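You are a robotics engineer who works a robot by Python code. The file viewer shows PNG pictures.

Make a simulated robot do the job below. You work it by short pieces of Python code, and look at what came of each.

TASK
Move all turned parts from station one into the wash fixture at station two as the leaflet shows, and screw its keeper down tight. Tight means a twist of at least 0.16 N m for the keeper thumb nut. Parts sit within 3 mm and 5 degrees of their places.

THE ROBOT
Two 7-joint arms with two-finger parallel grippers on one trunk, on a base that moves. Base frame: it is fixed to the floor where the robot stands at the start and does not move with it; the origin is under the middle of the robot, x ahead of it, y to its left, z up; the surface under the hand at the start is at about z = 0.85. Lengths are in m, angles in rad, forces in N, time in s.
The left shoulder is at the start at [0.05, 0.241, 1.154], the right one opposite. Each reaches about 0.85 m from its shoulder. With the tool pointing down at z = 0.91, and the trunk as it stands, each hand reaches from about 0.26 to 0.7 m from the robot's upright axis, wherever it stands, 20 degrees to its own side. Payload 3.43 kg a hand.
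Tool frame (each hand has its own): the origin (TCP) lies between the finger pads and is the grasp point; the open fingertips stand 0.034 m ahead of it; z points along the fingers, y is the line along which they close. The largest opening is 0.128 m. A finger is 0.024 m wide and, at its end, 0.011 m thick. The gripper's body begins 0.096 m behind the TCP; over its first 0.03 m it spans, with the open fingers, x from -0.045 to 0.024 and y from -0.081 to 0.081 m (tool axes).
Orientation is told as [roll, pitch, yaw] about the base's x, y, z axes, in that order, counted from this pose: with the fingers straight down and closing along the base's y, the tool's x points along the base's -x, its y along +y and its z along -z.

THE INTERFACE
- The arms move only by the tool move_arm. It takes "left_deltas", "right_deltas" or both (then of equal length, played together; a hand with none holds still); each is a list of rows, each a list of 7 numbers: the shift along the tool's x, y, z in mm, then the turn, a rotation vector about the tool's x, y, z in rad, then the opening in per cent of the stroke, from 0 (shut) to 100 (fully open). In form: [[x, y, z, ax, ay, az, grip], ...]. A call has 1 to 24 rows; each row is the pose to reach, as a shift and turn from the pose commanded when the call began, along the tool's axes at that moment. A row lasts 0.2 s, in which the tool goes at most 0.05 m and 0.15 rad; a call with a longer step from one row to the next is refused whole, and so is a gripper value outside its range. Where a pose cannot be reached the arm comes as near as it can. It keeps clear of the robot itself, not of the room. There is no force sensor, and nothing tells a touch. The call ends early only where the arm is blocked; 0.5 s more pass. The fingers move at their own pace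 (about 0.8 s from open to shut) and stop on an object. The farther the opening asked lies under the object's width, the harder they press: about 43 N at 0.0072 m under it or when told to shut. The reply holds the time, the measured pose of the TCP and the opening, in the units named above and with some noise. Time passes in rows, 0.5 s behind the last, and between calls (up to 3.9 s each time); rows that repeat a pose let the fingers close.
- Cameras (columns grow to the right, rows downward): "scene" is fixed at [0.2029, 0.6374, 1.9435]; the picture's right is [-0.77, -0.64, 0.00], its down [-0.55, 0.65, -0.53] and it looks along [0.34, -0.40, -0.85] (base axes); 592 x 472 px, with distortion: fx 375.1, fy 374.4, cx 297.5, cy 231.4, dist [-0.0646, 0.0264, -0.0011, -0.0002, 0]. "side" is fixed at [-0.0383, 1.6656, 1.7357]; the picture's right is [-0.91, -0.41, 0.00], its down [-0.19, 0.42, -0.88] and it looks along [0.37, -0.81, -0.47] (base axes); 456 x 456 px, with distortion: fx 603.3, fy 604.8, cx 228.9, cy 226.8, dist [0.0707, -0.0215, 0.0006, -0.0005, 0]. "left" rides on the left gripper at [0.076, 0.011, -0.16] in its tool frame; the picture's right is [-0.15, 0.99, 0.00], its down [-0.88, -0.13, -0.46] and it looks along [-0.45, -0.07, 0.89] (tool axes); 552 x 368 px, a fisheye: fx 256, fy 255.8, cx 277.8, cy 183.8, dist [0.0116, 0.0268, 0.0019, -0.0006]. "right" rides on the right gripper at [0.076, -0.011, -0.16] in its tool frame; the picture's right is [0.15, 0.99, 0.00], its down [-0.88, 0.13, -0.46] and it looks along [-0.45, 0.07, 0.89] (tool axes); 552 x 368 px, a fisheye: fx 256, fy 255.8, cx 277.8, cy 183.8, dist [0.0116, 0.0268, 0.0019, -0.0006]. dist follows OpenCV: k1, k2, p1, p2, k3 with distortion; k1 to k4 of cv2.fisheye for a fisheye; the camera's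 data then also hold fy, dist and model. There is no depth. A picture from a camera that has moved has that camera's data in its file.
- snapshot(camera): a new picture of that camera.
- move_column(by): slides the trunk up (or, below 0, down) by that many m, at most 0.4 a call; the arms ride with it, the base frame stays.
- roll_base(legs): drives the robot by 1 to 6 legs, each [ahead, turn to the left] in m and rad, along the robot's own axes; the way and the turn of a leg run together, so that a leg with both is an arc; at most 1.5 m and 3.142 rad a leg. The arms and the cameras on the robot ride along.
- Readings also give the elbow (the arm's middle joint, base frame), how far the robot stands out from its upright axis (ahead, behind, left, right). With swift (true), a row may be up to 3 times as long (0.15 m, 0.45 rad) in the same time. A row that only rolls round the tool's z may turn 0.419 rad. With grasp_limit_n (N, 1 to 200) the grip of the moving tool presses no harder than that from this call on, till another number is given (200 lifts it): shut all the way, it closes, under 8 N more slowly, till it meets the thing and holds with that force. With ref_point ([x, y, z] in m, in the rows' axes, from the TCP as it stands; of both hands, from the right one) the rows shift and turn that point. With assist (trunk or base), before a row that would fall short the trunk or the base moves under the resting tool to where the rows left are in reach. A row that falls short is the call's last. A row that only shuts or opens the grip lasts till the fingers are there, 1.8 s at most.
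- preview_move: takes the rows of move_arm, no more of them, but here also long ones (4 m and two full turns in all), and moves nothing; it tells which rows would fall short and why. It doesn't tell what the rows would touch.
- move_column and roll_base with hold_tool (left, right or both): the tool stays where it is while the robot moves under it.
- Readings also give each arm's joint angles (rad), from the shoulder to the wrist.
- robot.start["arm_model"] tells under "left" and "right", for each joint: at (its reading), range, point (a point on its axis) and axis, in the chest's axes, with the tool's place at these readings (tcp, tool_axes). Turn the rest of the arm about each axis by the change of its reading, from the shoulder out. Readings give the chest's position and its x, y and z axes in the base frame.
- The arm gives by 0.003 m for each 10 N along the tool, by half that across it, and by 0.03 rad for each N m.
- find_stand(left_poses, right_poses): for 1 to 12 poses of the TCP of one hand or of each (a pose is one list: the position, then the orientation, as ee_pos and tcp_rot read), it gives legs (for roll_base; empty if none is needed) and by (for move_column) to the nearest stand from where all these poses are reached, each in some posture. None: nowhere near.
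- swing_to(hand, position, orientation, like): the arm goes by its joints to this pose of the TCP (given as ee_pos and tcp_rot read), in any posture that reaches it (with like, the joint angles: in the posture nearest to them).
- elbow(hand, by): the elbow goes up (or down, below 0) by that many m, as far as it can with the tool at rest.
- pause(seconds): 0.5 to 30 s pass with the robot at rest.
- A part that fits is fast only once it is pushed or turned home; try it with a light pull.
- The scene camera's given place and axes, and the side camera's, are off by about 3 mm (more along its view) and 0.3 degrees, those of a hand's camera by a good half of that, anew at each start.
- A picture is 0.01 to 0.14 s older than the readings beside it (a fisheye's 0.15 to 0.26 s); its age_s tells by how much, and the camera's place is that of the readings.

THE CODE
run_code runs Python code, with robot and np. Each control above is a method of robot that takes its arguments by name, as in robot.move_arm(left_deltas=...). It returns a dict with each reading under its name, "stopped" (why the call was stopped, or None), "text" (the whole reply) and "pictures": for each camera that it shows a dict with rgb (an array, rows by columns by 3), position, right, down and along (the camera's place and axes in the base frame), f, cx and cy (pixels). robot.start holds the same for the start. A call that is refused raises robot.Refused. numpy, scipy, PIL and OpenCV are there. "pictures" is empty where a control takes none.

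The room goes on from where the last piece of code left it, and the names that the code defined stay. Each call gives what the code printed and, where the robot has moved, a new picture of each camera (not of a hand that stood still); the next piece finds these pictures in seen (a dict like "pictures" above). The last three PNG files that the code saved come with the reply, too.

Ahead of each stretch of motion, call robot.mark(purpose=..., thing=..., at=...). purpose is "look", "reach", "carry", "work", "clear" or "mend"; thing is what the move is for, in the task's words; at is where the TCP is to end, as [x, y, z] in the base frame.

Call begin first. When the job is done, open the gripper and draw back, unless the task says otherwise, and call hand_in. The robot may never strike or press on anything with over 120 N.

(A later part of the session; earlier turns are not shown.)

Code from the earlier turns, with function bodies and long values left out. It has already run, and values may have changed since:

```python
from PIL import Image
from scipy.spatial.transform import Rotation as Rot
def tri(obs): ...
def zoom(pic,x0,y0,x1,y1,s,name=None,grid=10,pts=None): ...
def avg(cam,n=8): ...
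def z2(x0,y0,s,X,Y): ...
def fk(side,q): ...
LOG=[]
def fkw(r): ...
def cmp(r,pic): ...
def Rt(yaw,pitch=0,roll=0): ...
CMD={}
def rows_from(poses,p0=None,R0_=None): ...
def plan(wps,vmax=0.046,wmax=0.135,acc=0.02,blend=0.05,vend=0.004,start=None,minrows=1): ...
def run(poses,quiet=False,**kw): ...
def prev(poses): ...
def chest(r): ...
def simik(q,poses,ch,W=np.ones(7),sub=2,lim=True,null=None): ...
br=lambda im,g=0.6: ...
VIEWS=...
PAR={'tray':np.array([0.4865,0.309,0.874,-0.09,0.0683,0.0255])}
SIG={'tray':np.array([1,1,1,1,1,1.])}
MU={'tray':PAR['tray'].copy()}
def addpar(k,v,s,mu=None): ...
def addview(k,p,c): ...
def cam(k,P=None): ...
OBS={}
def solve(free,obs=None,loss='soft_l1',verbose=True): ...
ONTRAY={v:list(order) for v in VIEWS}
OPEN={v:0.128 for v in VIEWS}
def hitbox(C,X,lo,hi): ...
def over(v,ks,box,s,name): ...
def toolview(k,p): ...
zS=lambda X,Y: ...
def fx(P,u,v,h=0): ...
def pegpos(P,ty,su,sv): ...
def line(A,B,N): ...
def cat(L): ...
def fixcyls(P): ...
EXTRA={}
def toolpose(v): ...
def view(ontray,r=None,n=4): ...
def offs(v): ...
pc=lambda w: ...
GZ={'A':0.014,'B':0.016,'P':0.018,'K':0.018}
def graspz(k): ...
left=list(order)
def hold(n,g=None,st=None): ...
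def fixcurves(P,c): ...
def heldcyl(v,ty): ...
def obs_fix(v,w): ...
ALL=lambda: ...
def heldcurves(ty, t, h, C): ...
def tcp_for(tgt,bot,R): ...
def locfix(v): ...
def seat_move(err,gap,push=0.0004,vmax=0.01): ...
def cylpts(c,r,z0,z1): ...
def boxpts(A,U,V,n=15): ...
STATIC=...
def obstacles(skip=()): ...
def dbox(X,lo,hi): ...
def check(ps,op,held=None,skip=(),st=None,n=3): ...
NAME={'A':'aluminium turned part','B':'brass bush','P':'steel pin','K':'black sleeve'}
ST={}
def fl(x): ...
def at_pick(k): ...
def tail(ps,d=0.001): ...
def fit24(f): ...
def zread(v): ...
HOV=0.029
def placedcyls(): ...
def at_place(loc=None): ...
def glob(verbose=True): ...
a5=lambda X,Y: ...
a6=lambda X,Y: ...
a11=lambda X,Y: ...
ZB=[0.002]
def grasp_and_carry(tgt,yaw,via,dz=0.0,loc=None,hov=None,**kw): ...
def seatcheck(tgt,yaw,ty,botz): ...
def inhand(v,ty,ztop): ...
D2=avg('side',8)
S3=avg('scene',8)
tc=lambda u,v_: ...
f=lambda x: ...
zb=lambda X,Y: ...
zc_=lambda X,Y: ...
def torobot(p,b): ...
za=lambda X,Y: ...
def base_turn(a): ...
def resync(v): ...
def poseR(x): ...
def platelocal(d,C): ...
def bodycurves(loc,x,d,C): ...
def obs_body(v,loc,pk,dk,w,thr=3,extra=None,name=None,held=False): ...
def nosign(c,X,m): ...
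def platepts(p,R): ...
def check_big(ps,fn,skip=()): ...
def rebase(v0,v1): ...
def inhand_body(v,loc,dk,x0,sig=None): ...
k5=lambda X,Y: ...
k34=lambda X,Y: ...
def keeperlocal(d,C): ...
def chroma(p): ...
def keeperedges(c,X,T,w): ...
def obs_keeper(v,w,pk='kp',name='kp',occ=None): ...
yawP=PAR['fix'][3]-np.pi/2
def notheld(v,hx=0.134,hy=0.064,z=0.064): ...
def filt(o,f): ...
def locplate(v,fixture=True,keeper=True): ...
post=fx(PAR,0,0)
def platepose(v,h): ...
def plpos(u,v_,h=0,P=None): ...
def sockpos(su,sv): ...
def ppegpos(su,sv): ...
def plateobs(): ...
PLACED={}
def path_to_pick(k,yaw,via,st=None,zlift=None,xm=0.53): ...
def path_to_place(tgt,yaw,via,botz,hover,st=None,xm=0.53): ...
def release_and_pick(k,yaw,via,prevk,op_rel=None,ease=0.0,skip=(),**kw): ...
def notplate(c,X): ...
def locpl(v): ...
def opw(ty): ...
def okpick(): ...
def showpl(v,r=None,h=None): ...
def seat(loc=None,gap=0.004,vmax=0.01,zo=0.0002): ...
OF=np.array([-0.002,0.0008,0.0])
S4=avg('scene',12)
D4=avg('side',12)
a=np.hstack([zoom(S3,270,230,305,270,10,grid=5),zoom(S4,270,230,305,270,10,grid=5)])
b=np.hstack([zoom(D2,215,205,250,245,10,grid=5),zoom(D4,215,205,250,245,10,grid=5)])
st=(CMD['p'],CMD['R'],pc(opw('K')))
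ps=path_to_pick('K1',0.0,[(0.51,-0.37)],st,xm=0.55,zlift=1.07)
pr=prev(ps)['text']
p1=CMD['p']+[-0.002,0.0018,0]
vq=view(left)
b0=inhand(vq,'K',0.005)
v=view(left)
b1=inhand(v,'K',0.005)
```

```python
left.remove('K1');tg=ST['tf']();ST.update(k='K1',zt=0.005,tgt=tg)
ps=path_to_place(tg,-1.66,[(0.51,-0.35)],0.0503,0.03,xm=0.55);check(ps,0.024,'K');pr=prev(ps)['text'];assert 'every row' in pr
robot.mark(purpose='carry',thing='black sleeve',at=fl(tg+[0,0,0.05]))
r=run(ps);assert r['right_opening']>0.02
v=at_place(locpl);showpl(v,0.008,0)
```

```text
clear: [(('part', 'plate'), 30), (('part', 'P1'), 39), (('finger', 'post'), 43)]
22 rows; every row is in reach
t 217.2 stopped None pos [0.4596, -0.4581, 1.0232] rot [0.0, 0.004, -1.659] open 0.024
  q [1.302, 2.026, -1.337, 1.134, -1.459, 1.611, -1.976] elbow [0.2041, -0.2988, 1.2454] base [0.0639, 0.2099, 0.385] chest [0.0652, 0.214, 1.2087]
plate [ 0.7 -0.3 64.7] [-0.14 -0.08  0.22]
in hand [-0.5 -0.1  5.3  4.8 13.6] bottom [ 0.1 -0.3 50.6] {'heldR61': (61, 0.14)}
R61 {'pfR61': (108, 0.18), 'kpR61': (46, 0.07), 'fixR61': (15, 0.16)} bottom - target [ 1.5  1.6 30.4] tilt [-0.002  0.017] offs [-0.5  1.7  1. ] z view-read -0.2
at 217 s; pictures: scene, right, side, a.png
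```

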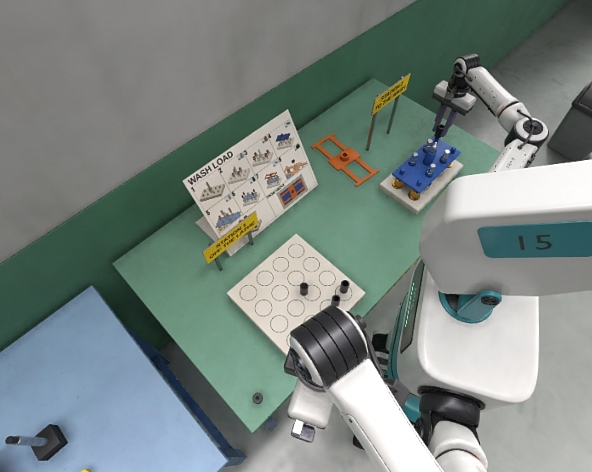

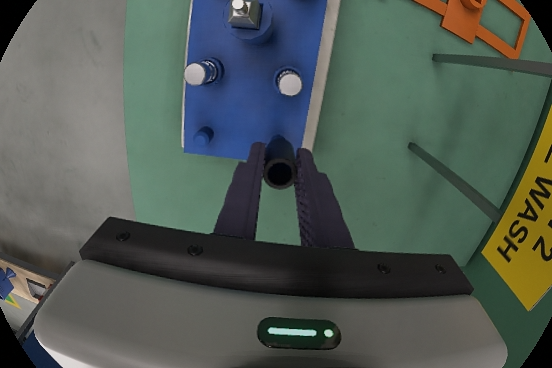

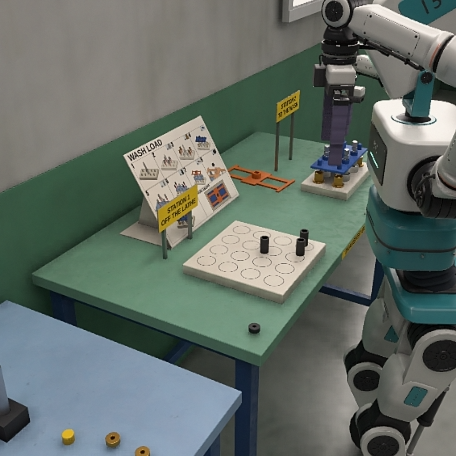

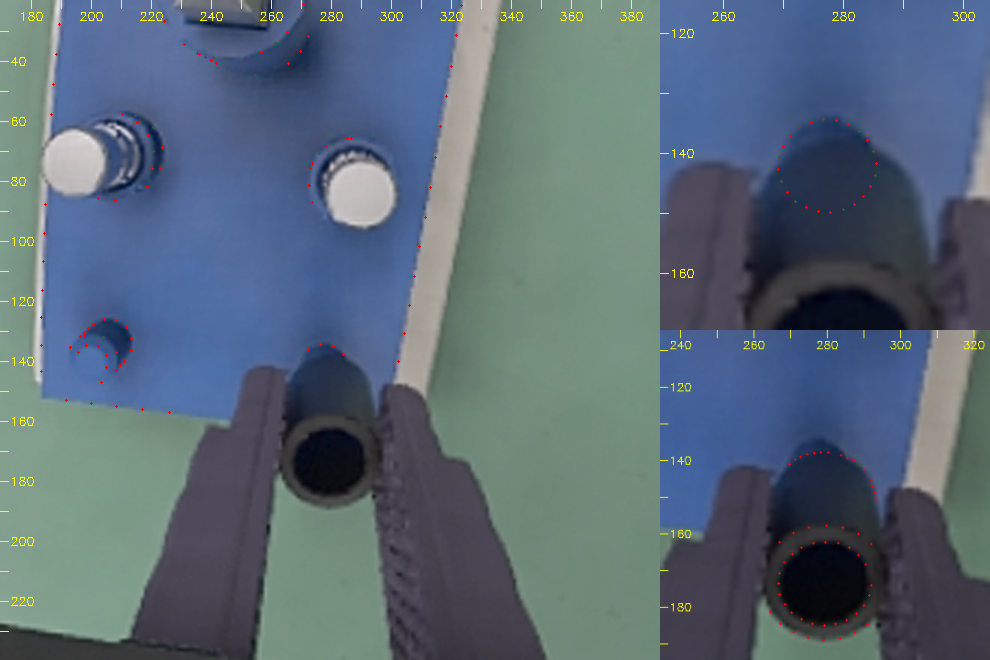

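```python
def grasp_and_carry(tgt,yaw,via,dz=0.0,loc=None,hov=None,**kw):
    k=ST['k'];ty=k[0];d=ST['d']
    want=np.r_[PAR[k],0]-np.array([-0.0008,0.0005,0]);sh1=np.r_[want[:2]-CMD['p'][:2],0];sh2=CMD['R']@np.array([d[0],d[1],0])
    sh=0.6*sh1+0.4*sh2;sh[2]=dz
    if np.linalg.norm(sh)<0.0012:sh*=0
    st=(CMD['p']+sh,CMD['R'],0);zt=d[2]+dz-0.5*(offs(ST['v'])[0][2]-0.0005);botz=zt+PAR['t'+ty][2]
    ps=path_to_place(tgt,yaw,via,botz+ZB[0],hov or HOV,st=st,**kw);dd=check(ps,2*PAR['t'+ty][0],ty,skip=[k],st=st);assert dd>0.004 and len(ps)<=24,(dd,len(ps))
    if len(ps)<24: ps=[(st[0]+[0,0,0.003],st[1],0)]+ps
    pr=robot.preview_move(right_deltas=rows_from(ps))['text'];assert 'every row' in pr,pr
    robot.mark(purpose='carry',thing=NAME[ty],at=fl(np.array(tgt)+[0,0,botz]))
    r=run(([(st[0],st[1],CMD['g'])] if np.linalg.norm(sh)>0 else [])+[st],quiet=True,grasp_limit_n=200)
    print('closed at',r['right_opening'],'z',r['right_ee_pos'][2],fkw(r)[0][2]);assert abs(r['right_opening']-2*PAR['t'+ty][0])<0.004
    r=run(ps);assert r['right_opening']>0.02,'lost'
    left.remove(k);ST.update(zt=zt,tgt=np.array(tgt));return at_place(loc)
ZB[0]=0.0003
v=seat(locpl,gap=0.003,vmax=0.008)
v=release_and_pick('K2',0.3,[(0.51,-0.37)],'K1',op_rel=0.04,xm=0.52,zlift=1.07);okpick()
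ST['tf']=lambda:ppegpos(-1,-1)
v=grasp_and_carry(ST['tf'](),-1.66,[(0.39,-0.26),(0.365,-0.36)],loc=locpl,hov=0.03,xm=0.49);showpl(v,0.008,0)
```

```text
plate [ 0.6 -0.6 64.5] [-0.16 -0.06  0.72]
in hand [-0.5 -0.   5.5  2.2 12.3] bottom [ 0.  -0.1 50.8] {'heldR62': (65, 0.12)}
R62 {'pfR62': (103, 0.2), 'kpR62': (31, 0.08), 'fixR62': (15, 0.2)} bottom - target [ 0.6 -0.3  0.2] tilt [0.002 0.016] offs [0.7 1.4 0.2] z view-read -0.3
read z - cmd z 0.5
clear: [(('finger', 'plate'), 22), (('finger', 'post'), 38), (('finger', 'P1'), 45)]
t 224.5 stopped None pos [0.4721, 0.2916, 0.9318] rot [-0.001, -0.004, 0.297] open 0.045
  q [1.372, 0.494, -1.491, 1.878, -1.745, 1.609, -1.681] elbow [0.505, -0.0088, 1.1582] base [0.0639, 0.21, 0.385] chest [0.0654, 0.2131, 1.2135]
R63 {'ringsR63': (368, 0.08), 'K2R63': (51, 0.24)} moved [-0.1  0. ] top in tool [ 1.2 -2.1  6.7] offs [-0.8  3.4  2.2]
clear: [(('part', 'plate'), 31), (('finger', 'post'), 32), (('finger', 'K1'), 34)]
closed at 0.0237 z 0.9318 0.9313938565299513
t 230.8 stopped None pos [0.3879, -0.4553, 1.0263] rot [0.0, 0.001, -1.655] open 0.0237
  q [1.358, 2.248, -1.412, 1.339, -1.438, 1.593, -1.998] elbow [0.1353, -0.2914, 1.2521] base [0.0639, 0.2099, 0.385] chest [0.0651, 0.2139, 1.2102]
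plate [ 0.4 -0.2 64.2] [-0.04 -0.07  0.7 ]
in hand [ 0.5  0.1  6.3  4.  13.7] bottom [ 1.2 -0.1 51.5] {'heldR64': (61, 0.12)}
R64 {'pfR64': (95, 0.19), 'kpR64': (51, 0.07), 'fixR64': (16, 0.13)} bottom - target [ 1.2 -1.  32.2] tilt [-0.002  0.015] offs [-1.2 -1.   2. ] z view-read -0.0
at 231 s; pictures: scene, right, side, a.png
```

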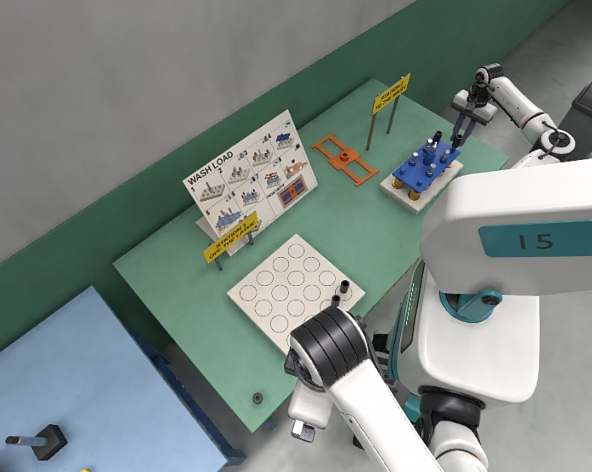

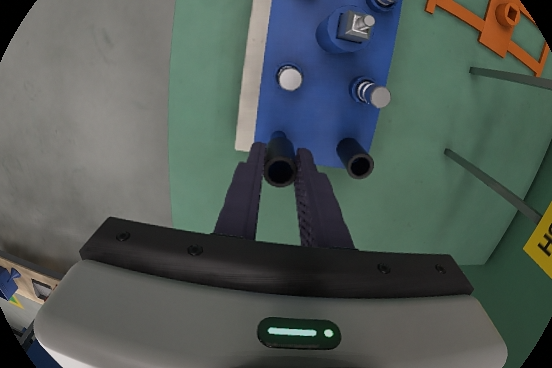

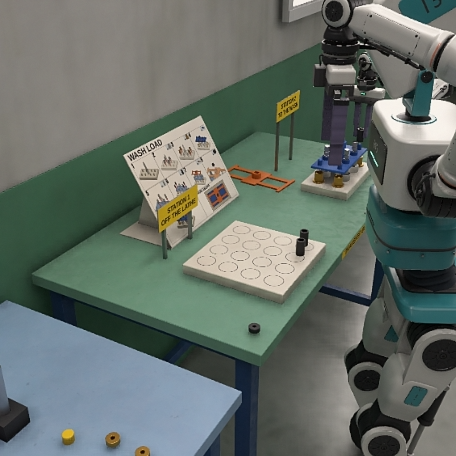

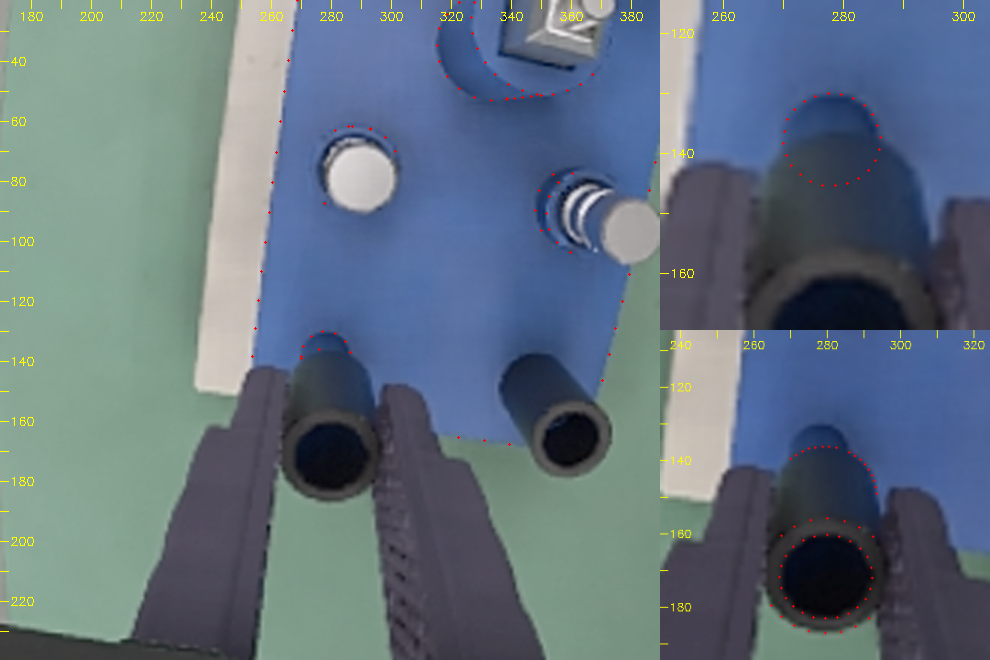

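```python
e=ST['err'].copy();e[2]+=0.0005-offs(ST['v'])[0][2];p0=CMD['p'].copy();q=p0-np.r_[e[:2],0]
ps=tail(plan([(q-[0,0,0.004],None,None),(q-[0,0,0.016],None,None),(q-[0.0019,0,e[2]-ZB[0]],None,None)],vmax=0.008,blend=0.002,vend=0.002));r=run(ps,quiet=True)
ST['zt']=ST['bot'][2]-PAR['tK'][2];v=at_place(locpl);e=ST['err'];assert np.linalg.norm(e[:2])<0.0025 and abs(e[2])<0.003
PLACED['K2']=(ST['tgt'][:2].copy(),ST['tgt'][2])
v=release_and_pick('K4',-0.9,[(0.365,-0.37),(0.385,-0.26)],'K2',op_rel=0.04,xm=0.48,zlift=1.07);okpick()
ST['tf']=lambda:ppegpos(1,1)
v=grasp_and_carry(ST['tf'](),-1.66,[],loc=locpl,hov=0.03,xm=0.5);showpl(v,0.008,0)
```

```text
plate [ 0.4 -0.3 63.7] [ 0.08 -0.29 -0.42]
in hand [ 0.6 -0.   6.4  2.4 12. ] bottom [ 1.1 -0.1 51.7] {'heldR65': (62, 0.14)}
R65 {'pfR65': (80, 0.27), 'kpR65': (29, 0.1), 'fixR65': (14, 0.14)} bottom - target [-0.2  0.4  1.9] tilt [-0.     0.009] offs [-1.5  0.4  1.5] z view-read 0.6
clear: [(('finger', 'K3'), 22), (('finger', 'plate'), 23), (('finger', 'post'), 24)]
t 237.7 stopped None pos [0.3751, 0.261, 0.9284] rot [0.0, 0.0, -0.901] open 0.0451
  q [1.401, 0.501, -1.583, 2.213, -1.745, 1.585, -0.145] elbow [0.5085, -0.0095, 1.1644] base [0.0639, 0.2099, 0.385] chest [0.0651, 0.2139, 1.2107]
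R66 {'ringsR66': (394, 0.07), 'K4R66': (55, 0.21)} moved [ 0.1 -0.1] top in tool [-0.8  1.4  5.3] offs [-2.6  0.6  0.8]
clear: [(('finger', 'K3'), 22), (('part', 'K3'), 29), (('part', 'plate'), 30)]
closed at 0.0241 z 0.9285 0.927665259898448
t 242.8 stopped None pos [0.4781, -0.2484, 1.0249] rot [-0.003, 0.004, -1.659] open 0.0241
  q [1.34, 2.098, -1.285, 1.925, -1.428, 1.613, -1.255] elbow [0.1827, -0.2994, 1.2484] base [0.0639, 0.2099, 0.385] chest [0.0652, 0.2143, 1.2081]
plate [ 0.9  0.3 64.1] [ 0.04 -0.35 -0.31]
in hand [-1.7 -0.1  5.3  2.3 13.6] bottom [-1.1 -0.2 50.6] {'heldR67': (62, 0.19)}
R67 {'pfR67': (75, 0.24), 'kpR67': (192, 0.09), 'fixR67': (31, 0.23)} bottom - target [ 0.8 -2.7 31.2] tilt [-0.004  0.017] offs [-0.6 -0.2  1.7] z view-read -0.2
at 243 s; pictures: scene, right, side, a.png
```

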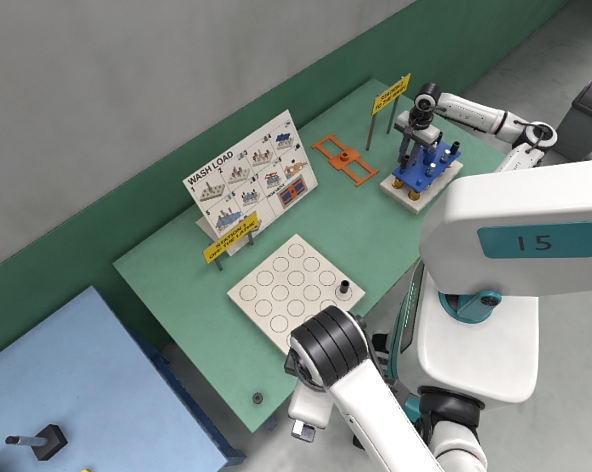

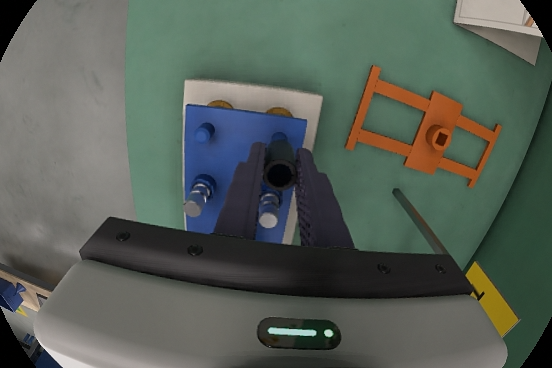

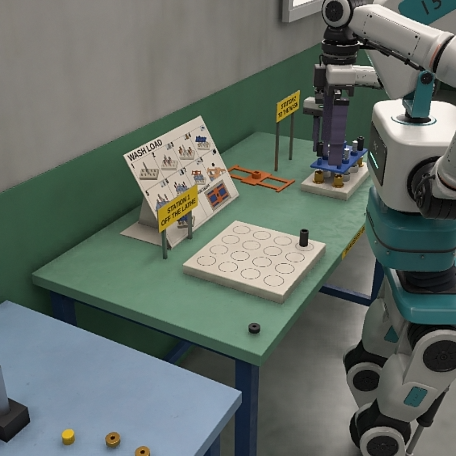

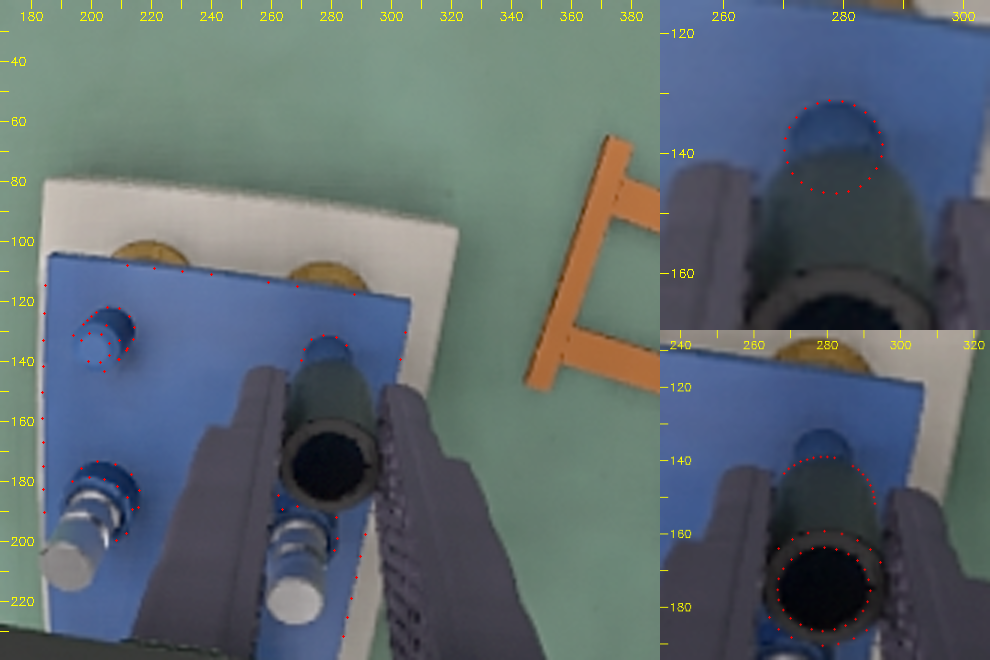

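```python
ST['err'][0]+=0.0005
v=seat(locpl,gap=0.003,vmax=0.008,zo=0.0006)
v=release_and_pick('K3',-0.9,[],'K4',op_rel=0.04,xm=0.49,zlift=1.06);okpick()
ST['tf']=lambda:ppegpos(-1,1)
v=grasp_and_carry(ST['tf'](),-1.5,[],loc=locpl,hov=0.03,xm=0.48);showpl(v,0.008,0)
```

```text
plate [ 0.9  0.8 64.3] [ 0.02 -0.33  0.04]
in hand [-1.8 -0.   5.5  1.2 17.6] bottom [-1.  -0.1 50.7] {'heldR68': (65, 0.15)}
R68 {'pfR68': (81, 0.21), 'kpR68': (192, 0.09), 'fixR68': (31, 0.17)} bottom - target [ 0.2 -0.2  1.6] tilt [-0.004  0.02 ] offs [-0.4  0.3  2.2] z view-read 0.5
read z - cmd z 1.8
clear: [(('finger', 'plate'), 22), (('finger', 'P2'), 46), (('finger', 'P3'), 54)]
t 248.6 stopped None pos [0.3824, 0.2076, 0.9295] rot [0.001, 0.0, -0.9] open 0.0448
  q [1.337, 0.7, -1.525, 2.354, -1.773, 1.621, -0.211] elbow [0.4995, -0.0714, 1.1543] base [0.0639, 0.21, 0.385] chest [0.0662, 0.2146, 1.211]
R69 {'ringsR69': (499, 0.08), 'K3R69': (60, 0.19)} moved [-0.1 -0.3] top in tool [-2.4  0.6  4.8] offs [-3.3  2.1  0.3]
clear: [(('part', 'plate'), 31), (('finger', 'K4'), 33), (('finger', 'P3'), 40)]
closed at 0.0242 z 0.9295 0.9292368508044843
t 253.4 stopped None pos [0.4028, -0.2406, 1.0226] rot [0.002, 0.001, -1.497] open 0.0242
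  q [1.41, 2.342, -1.351, 2.154, -1.419, 1.593, -1.435] elbow [0.1063, -0.2845, 1.2486] base [0.0639, 0.21, 0.385] chest [0.0663, 0.2145, 1.2112]
plate [ 0.9  0.8 63.9] [ 0.06 -0.3   0.11]
in hand [-2.4 -0.1  5.4  2.6 11.3] bottom [-1.9 -0.2 50.7] {'heldR70': (66, 0.18)}
R70 {'pfR70': (30, 0.14), 'kpR70': (192, 0.09), 'fixR70': (35, 0.17)} bottom - target [-0.6 -1.4 30. ] tilt [-0.002  0.014] offs [-2.8  1.1 -0.2] z view-read 0.5
at 253 s; pictures: scene, right, side, a.png
```

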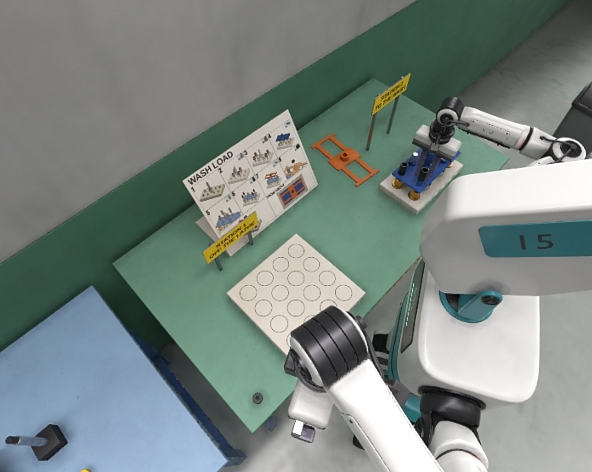

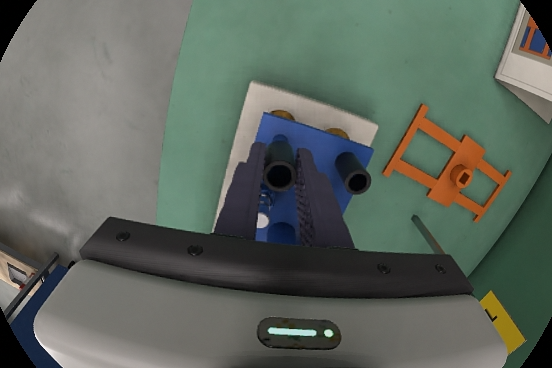

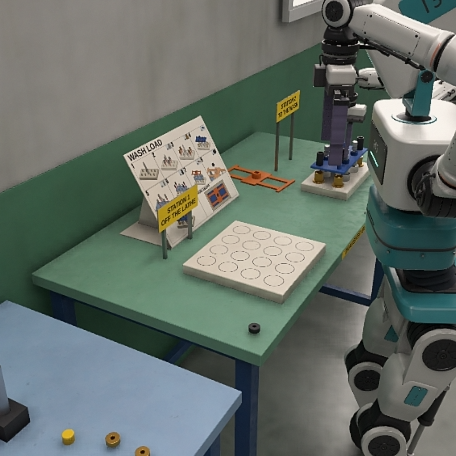

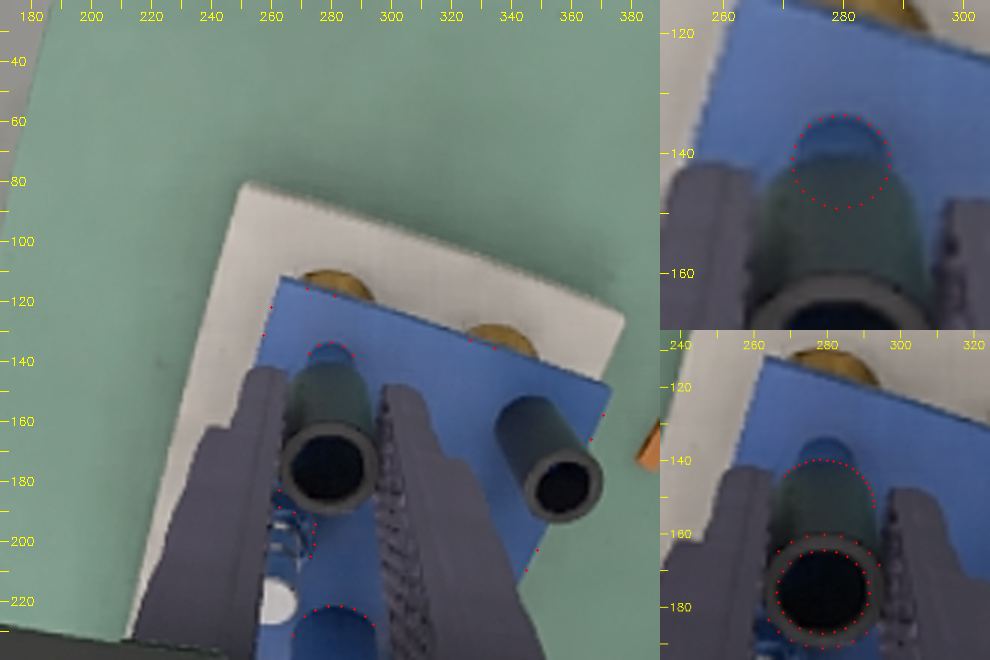

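```python
ST['err'][0]=0.0
v=seat(locpl,gap=0.003,vmax=0.008,zo=0.0006)
a=zoom(br(VIEWS['R41'][0]['rgb'],0.8),380,100,552,290,4);b=zoom(br(VIEWS['R40'][0]['rgb'],0.8),340,100,460,290,4);Image.fromarray(np.hstack([a,b])).save('a.png')
a=zoom(S3,355,65,425,160,7);b=zoom(D4,260,80,320,175,7);Image.fromarray(np.hstack([a,b])).save('b.png')
```

```text
plate [ 0.7  2.3 63.5] [ 0.05 -0.25 -0.1 ]
in hand [-2.4 -0.1  5.6  2.5 12. ] bottom [-1.9 -0.2 50.9] {'heldR71': (66, 0.18)}
R71 {'pfR71': (24, 0.16), 'kpR71': (192, 0.11), 'fixR71': (35, 0.14)} bottom - target [ 0.  -1.8  0.2] tilt [-0.003  0.014] offs [-1.9  0.9  0.2] z view-read -0.5
read z - cmd z 0.7
at 255 s; pictures: scene, right, side, a.png, b.png
```

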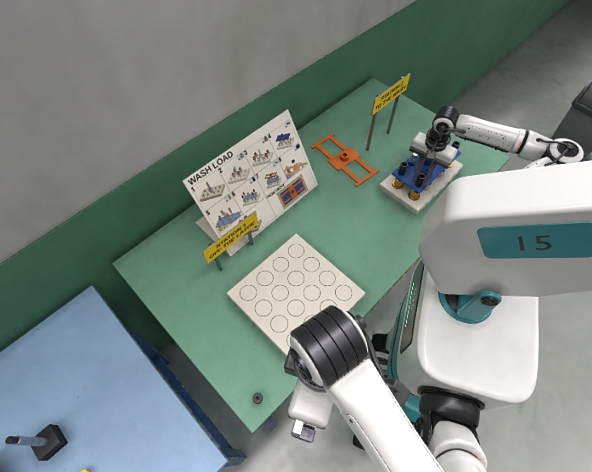

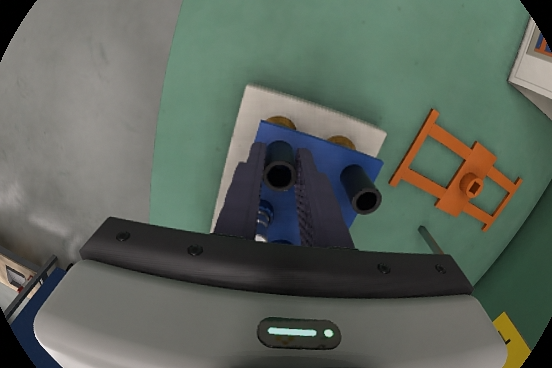

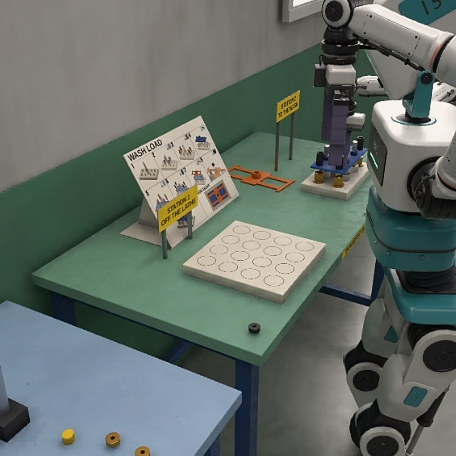

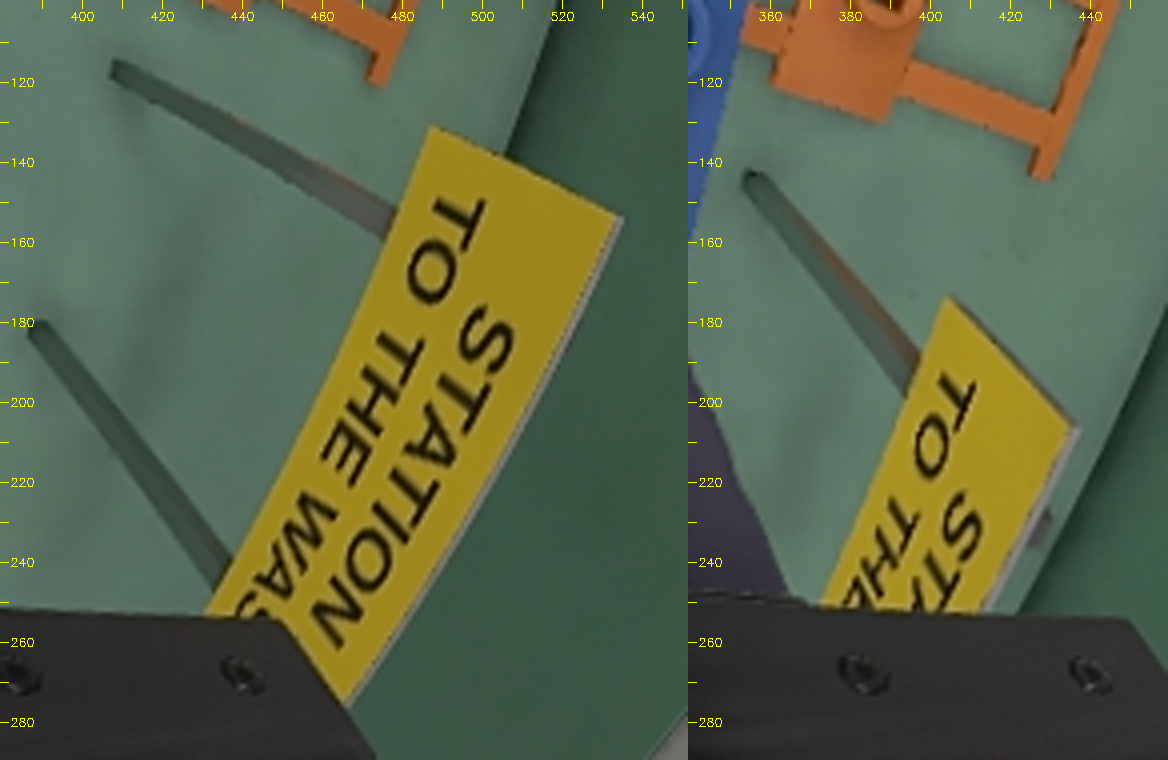

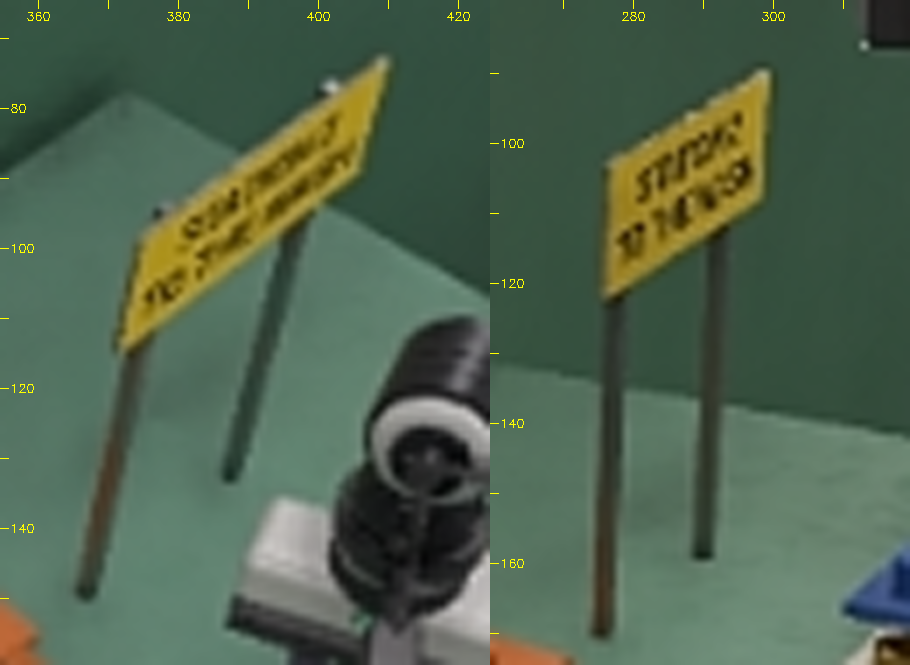

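```python
q41=lambda X,Y:z2(380,100,4,X,Y);q40=lambda X,Y:z2(340,100,4,X-688,Y);qs=lambda X,Y:z2(355,65,7,X,Y);qd=lambda X,Y:z2(260,80,7,X-490,Y)
s2={}
for nm,a,b,c_,d_ in [('bot',(430,126),(947,294),(122,354),(604,299)),('top',(620,216),(1075,425),(143,232),(607,158)),('leg',(118,70),(753,180),(86,594),(602,633))]:
    s2[nm],e=tri([(cam('R41'),q41(*a)),(cam('R40'),q40(*b)),(cam('S3'),qs(*c_)),(cam('D4'),qd(*d_))]);print(nm,s2[nm],np.abs(e).max())
s2['far'],e=tri([(cam('S3'),qs(388,55)),(cam('D4'),qd(769,68))]);print(s2['far'])
U=s2['far']-s2['top'];U[2]=0
STATIC['sign2']=np.vstack([boxpts(s2['top'],U,s2['bot']-s2['top'],20),boxpts(s2['top']+[0.004,0,0],U,s2['bot']-s2['top'],20),cylpts(s2['leg'],0.006,0.85,s2['top'][2])])
PAR['pf'][:3]=fx(PAR,0,0)+[0.0006,0.0005,0.0642];STATIC.update(plateobs())
kp=PAR['kp'];gk=np.array([kp[0],kp[1],0.8925]);print(gk,kp[5])
sh=np.array(LOG[-1]['chest position'])+np.array(LOG[-1]['chest axes']).T@[0.05,-0.2412,0];print(sh,np.linalg.norm(gk+[0,0,0.236]-sh))
def wristpts(p,R):
    W=p-R[:,2]*0.236;a=np.arange(16)*np.pi/8
    return np.vstack([W+np.c_[0.06*np.cos(a),0.06*np.sin(a),z+0*a] for z in(-0.04,-0.02,0,0.02)]+[W+np.c_[0.045*np.cos(a),0.045*np.sin(a),z+0*a] for z in(-0.06,-0.08)])
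st=(CMD['p'],CMD['R'],pc(0.04))
for yk_ in(-0.184,0.0):
    ps=fit24(lambda vm,ac:plan([(np.r_[st[0][:2],1.07],st[1],st[2]),([0.52,-0.2,1.07],None,pc(0.054)),([gk[0]-0.005,gk[1]+0.012,0.97],Rt(yk_),pc(0.054)),(gk+[0,0,0.03],None,None),(gk,None,None)],start=st,vmax=0.04,acc=0.012,blend=0.04))
    check(ps,0.054,skip=['K3'],st=st,n=4);check_big(ps,wristpts);prev(ps)
qs_=simik(LOG[-1]['right_joint angles'],ps,chest(LOG[-1]));print(qs_[-1]);cp,C=chest(LOG[-1]);print('elbow',cp+C@fk('right',qs_[-1][:7])[2][3])
```

```text
bot [ 0.6633 -0.3096  1.0493] 0.4
top [ 0.6641 -0.309   1.1212] 1.4
leg [ 0.6684 -0.3422  0.8513] 0.7
[ 0.6456 -0.5056  1.1216]
[ 0.7093 -0.2438  0.8925] -0.18442142606973935
[0.2027 0.0084 1.208 ] 0.5714392994840114
clear: [(('body', 'sign2'), 0), (('finger', 'K4'), 18), (('finger', 'plate'), 20), (('finger', 'sign2'), 36)]
big clear [('sign2', 21, 15), ('leaflet', 137, 17), ('post', 139, 0), ('P3', 167, 0)]
18 rows; every row is in reach
clear: [(('body', 'sign2'), 0), (('finger', 'K4'), 18), (('finger', 'plate'), 20), (('finger', 'sign2'), 37)]
big clear [('sign2', 21, 16), ('leaflet', 137, 18), ('post', 139, 0), ('P3', 167, 0)]
19 rows; right hand would fall short: row 14, 15, 16, 17, 18, 19 (row 14: joint 7 at its end (1 is at the shoulder); short by 0.005 m and 0.017 rad; another posture of the arm reaches the last pose; with assist the robot looks for a place from which the rows are in reach)
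[ 1.1014  1.3271 -1.1462  1.143  -1.6682  1.4935 -2.9484  0.0488]
elbow [ 0.3936 -0.2342  1.1734]
at 255 s; pictures: scene, side
```

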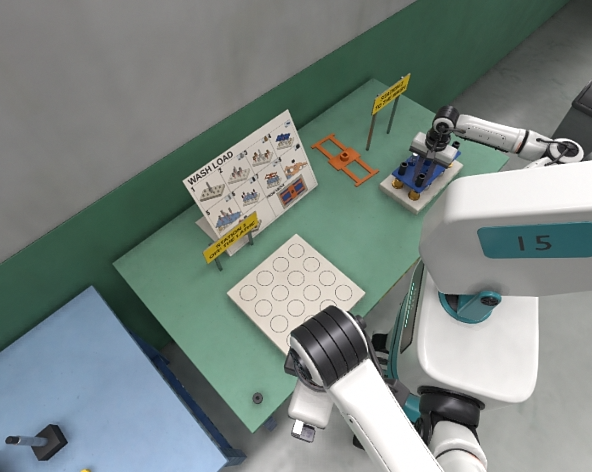

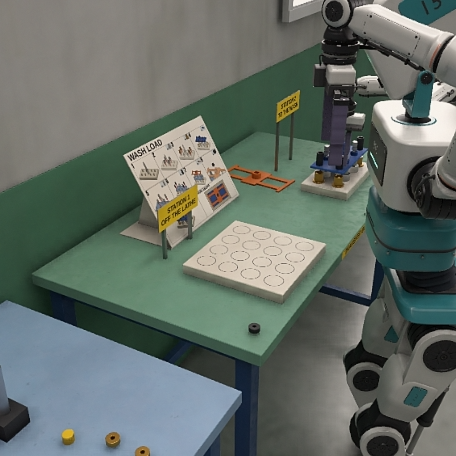

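```python
yK=kp[5]-np.pi/2;g=gk-np.array([-0.0012,0.001,0.0005]);opk=0.054
ps=tail(plan([(np.r_[st[0][:2],1.065],st[1],st[2]),([0.53,-0.19,1.06],Rt(yK),pc(opk)),([g[0],g[1]+0.018,0.97],None,pc(opk)),(g+[0,0,0.035],None,None),(g,None,None)],start=st,vmax=0.04,acc=0.01,blend=0.045))
d1=check(ps,opk,skip=['K3'],st=st,n=4);check_big(ps,wristpts);pr=prev(ps)['text'];assert 'every row' in pr and d1>0.015
def keeperpts(p,R):
    X=boxpts([-0.061,-0.131,0],[0.122,0,0],[0,0.262,0],25);X=np.vstack([X+[0,0,0.037],X+[0,0,0.043]]);return X@R.T+p
yK2=yawP-np.pi/2
def path_keeper(st,end):
    x,y,z=st[0]
    return tail(plan([([x,y+0.002,z+0.03],st[1],0),([x-0.02,y+0.045,0.99],None,0),([0.58,-0.15,1.105],st[1],0),([0.49,-0.21,1.115],None,0),(np.r_[end[:2],1.112],Rt(yK2),0),(end,None,0)],start=st,vmax=0.04,acc=0.011,blend=0.04))
ps2=path_keeper((g,Rt(yK),0),np.r_[post[:2],1.09]);check(ps2,0.034,st=(g,Rt(yK),0));check_big(ps2,keeperpts);prev(ps+ps2);print(len(ps2))
robot.mark(purpose='clear',thing='black sleeve',at=fl(st[0]));run([st],quiet=True)
robot.mark(purpose='reach',thing='keeper',at=fl(g));r=run(ps)
v=view(left);vK=v;SIG['v'+v]=np.array([0.0015]*3+[0.002]*3)
for w in(3,2,1.2):
    obs_keeper(v,w);e=solve(['v'+v],verbose=0)
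p,R=toolpose(v);dK=R.T@(PAR['kp'][:3]-p);print(e,'keeper in tool',dK*1000,offs(v));over(v,['kp'],(100,60,460,260),3,'a.png');
```

```text
clear: [(('finger', 'K4'), 18), (('finger', 'plate'), 19), (('body', 'sign2'), 26), (('finger', 'P3'), 44)]
big clear [('sign2', 21, 14), ('leaflet', 136, 16), ('post', 138, 0), ('P3', 166, 0)]
17 rows; every row is in reach
clear: [(('finger', 'post'), 21), (('body', 'sign2'), 26), (('finger', 'hub'), 53)]
big clear [('post', 9, 22), ('K4', 30, 5), ('sign2', 36, 9), ('plate', 38, 4)]
40 rows; every row is in reach
23
t 259.3 stopped None pos [0.7097, -0.2447, 0.8932] rot [-0.001, 0.003, -1.758] open 0.0539
  q [1.084, 1.223, -1.108, 0.829, -1.688, 1.463, -1.426] elbow [0.4092, -0.2123, 1.1653] base [0.0639, 0.2099, 0.385] chest [0.0653, 0.214, 1.2127]
{'kpR72': (163, 0.22)} keeper in tool [-0.6386 -1.8138 38.7624] (array([0.0007, 0.0012, 0.0014]), array([ 0.0027, -0.0007, -0.0009]))
at 259 s; pictures: scene, right, side, a.png
```

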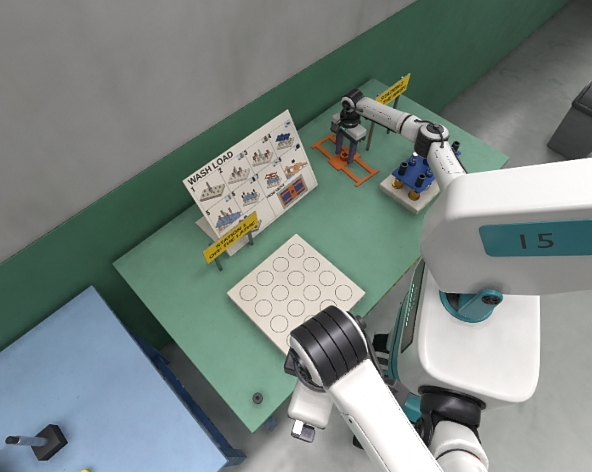

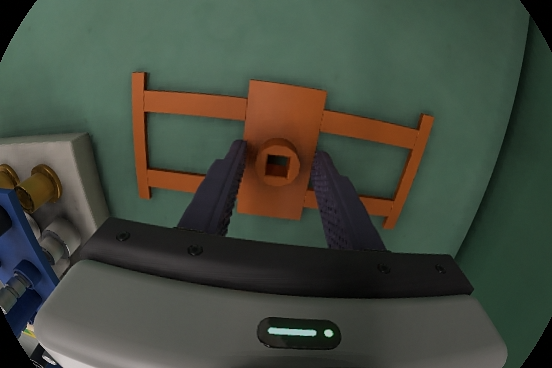

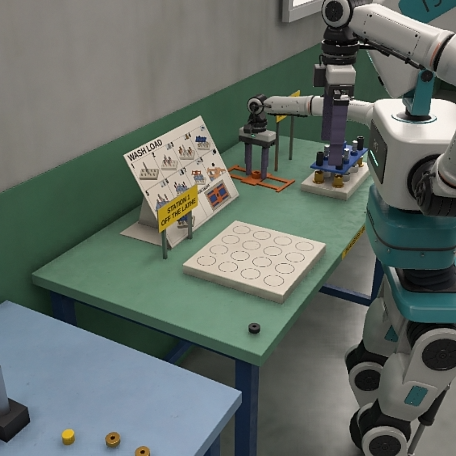

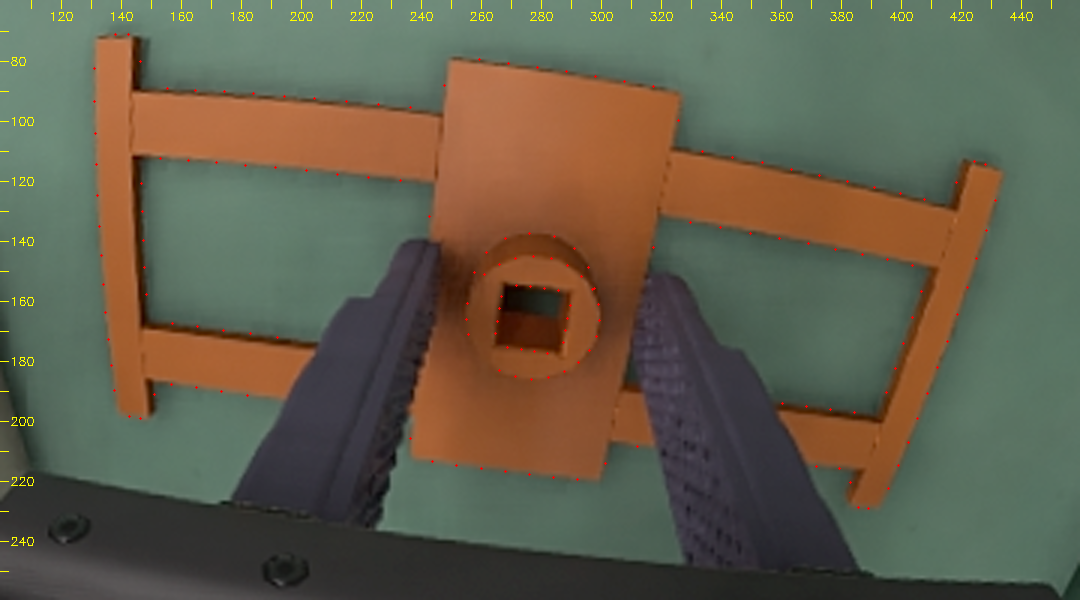

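```python
st=(CMD['p']+CMD['R']@[-0.0004,-0.0015,0.001],CMD['R'],0)
ps=path_keeper(st,np.r_[post[:2],1.091]-OF);check_big(ps,keeperpts)
if len(ps)<24: ps=[(st[0]+[0,0,0.002],st[1],0)]+ps
pr=prev(ps)['text'];assert 'every row' in pr
robot.mark(purpose='carry',thing='keeper',at=fl(np.r_[post[:2],1.043]))
r=run([(st[0],st[1],CMD['g']),st],quiet=True);print(r['right_opening']);assert abs(r['right_opening']-0.033)<0.004
r=run(ps);v=view(left);vL=v
def inhand_keeper(v,x0):
    tv='T'+v;toolview(tv,VIEWS[v][0]);OPEN[tv]=OPEN[v];hk='h_'+v;addpar(hk,x0,[0.003,0.003,0.002,0.03,0.03,0.05])
    for w in(3,2,1.2):
        obs_keeper(tv,w,pk=hk,name='held');e=solve([hk],verbose=0)
    img=over(tv,['held'],(100,40,460,260),3,None);OBS.pop('held'+tv);print('in hand',(PAR[hk][:3]*1000).round(1),PAR[hk][3:].round(4),e);return PAR[hk].copy(),img
hK,img=inhand_keeper(v,[0,0,0.0375,np.pi,0,np.pi/2]);Image.fromarray(img).save('a.png')
```

```text
big clear [('post', 10, 22), ('K4', 29, 5), ('sign2', 36, 9), ('plate', 37, 4)]
24 rows; every row is in reach
0.0327
t 265.7 stopped None pos [0.4319, -0.3497, 1.0897] rot [0.002, 0.004, 3.055] open 0.0327
  q [1.155, 2.279, -1.127, 1.665, -1.295, 1.658, -0.073] elbow [0.1361, -0.2825, 1.2927] base [0.0639, 0.2099, 0.385] chest [0.0653, 0.2146, 1.2104]
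in hand [-0.4 -0.1 36.4] [ 3.1462 -0.0033  1.5696] {'heldTR73': (156, 0.23)}
at 266 s; pictures: scene, right, side, a.png
```

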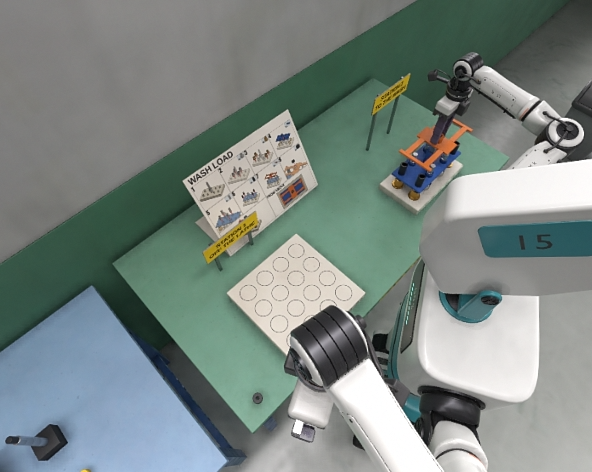

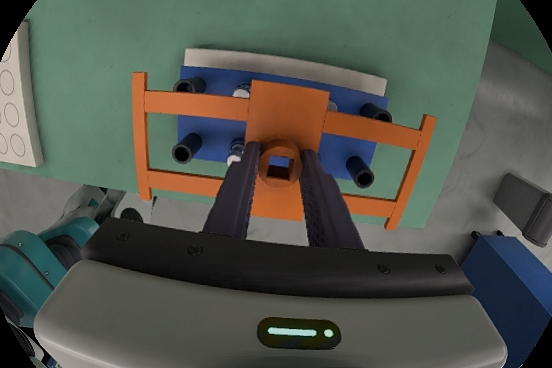

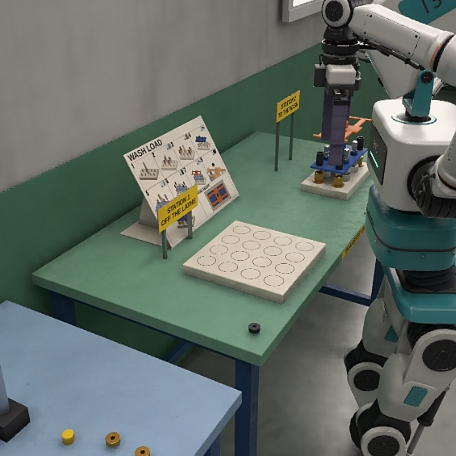

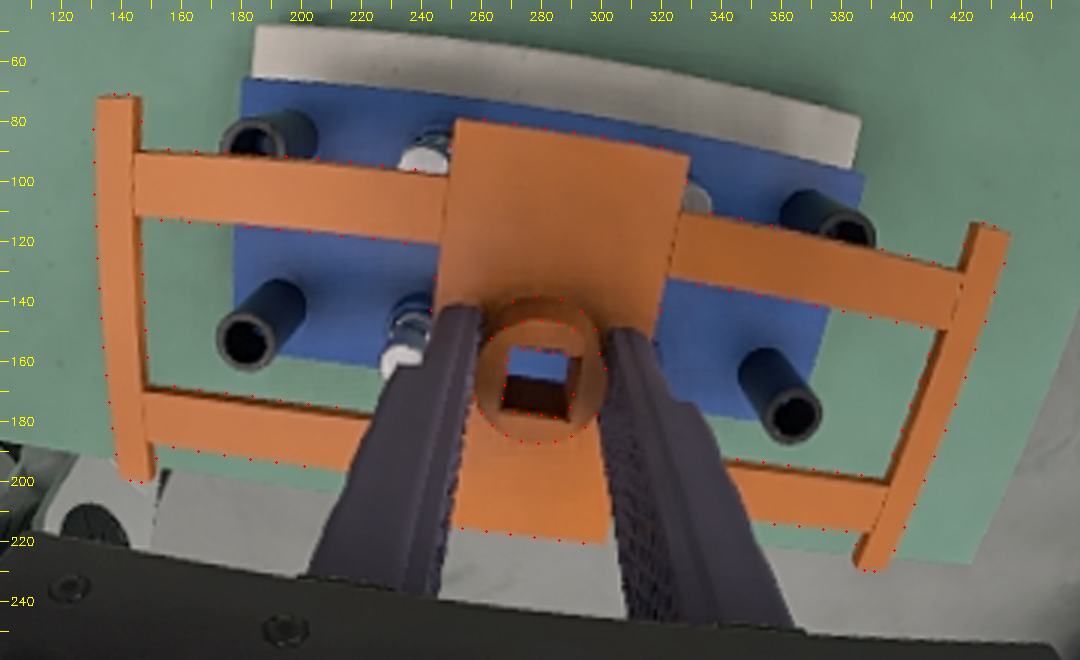

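```python
def keeperocc(x):
    def f(c,X):
        R=poseR(x);C=R.T@(c['position']-x[:3]);Xl=(X-x[:3])@R;bad=hitbox(C,Xl,[-0.033,-0.063,-0.006],[0.033,0.063,0.001])
        for s in(-1,1):
            a=sorted([s*0.023,s*0.049]);bad|=hitbox(C,Xl,[-0.13,a[0],-0.006],[0.13,a[1],0.001])
            a=sorted([s*0.114,s*0.133]);bad|=hitbox(C,Xl,[a[0],-0.063,-0.006],[a[1],0.063,0.001])
        return ~bad
    return f
def bodypose(v,h):
    p,R=toolpose(v);return np.r_[p+R@h[:3],Rot.from_matrix(R@poseR(h)).as_euler('xyz')]
def lockeep(v,xk=None,h=None,extra=()):
    SIG['v'+v]=np.array([0.001]*3+[0.0015]*3);EXTRA[v]=placedcyls()+list(extra)
    for o in list(OBS):
        if o.startswith('pf'):OBS.pop(o)
    MU['pf']=np.r_[fx(PAR,0,0)+[0.0005,0.0003,0.0642],0,0,PAR['fix'][3]+np.pi/2];SIG['pf']=np.array([0.0007,0.0007,0.0004,0.003,0.003,0.03])
    for w in(2.5,1.5,1.2):
        oc=keeperocc(xk if xk is not None else bodypose(v,h))
        obs_body(v,platelocal,'pf','pd',w);filt('pf'+v,oc);obs_fix(v,w);filt('fix'+v,notplate);filt('fix'+v,oc)
        e=solve(['v'+v,'pf'],verbose=0)
    x=PAR['pf'];print('plate',((x[:3]-fx(PAR,0,0))*1000).round(1),np.degrees([x[3],x[4],x[5]-PAR['fix'][3]-np.pi/2]).round(2),e)
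def wrap(a,m=np.pi): return (a+m/2)%m-m/2
def krep(x): print('keeper',((x[:3]-fx(PAR,0,0))*1000).round(1),np.degrees([x[3],x[4],wrap(x[5]-PAR['fix'][3]-np.pi/2)]).round(2))
lockeep(vL,h=hK);xk=bodypose(vL,hK);krep(xk);print(offs(vL));cmp(LOG[-1],VIEWS[vL][0])
over(vL,['fix','pf'],(150,30,420,200),4,'a.png');
```

```text
plate [ 0.7  0.6 64.3] [ 0.    0.01 -0.19] {'pfR73': (49, 0.17), 'fixR73': (30, 0.11)}
keeper [  0.    1.1 176.4] [0.55 0.1  0.17]
(array([-0.0018,  0.0019, -0.0006]), array([-0.002 , -0.0049,  0.0018]))
   cam [ 0.431  -0.348   1.0909] [0.0015 0.0051 3.0575]
   read [ 0.4319 -0.3497  1.0897] [0.002 0.004 3.055]
   fk [ 0.4307 -0.3489  1.0906] [0.0015 0.0032 3.0566]
at 266 s; pictures: a.png
```

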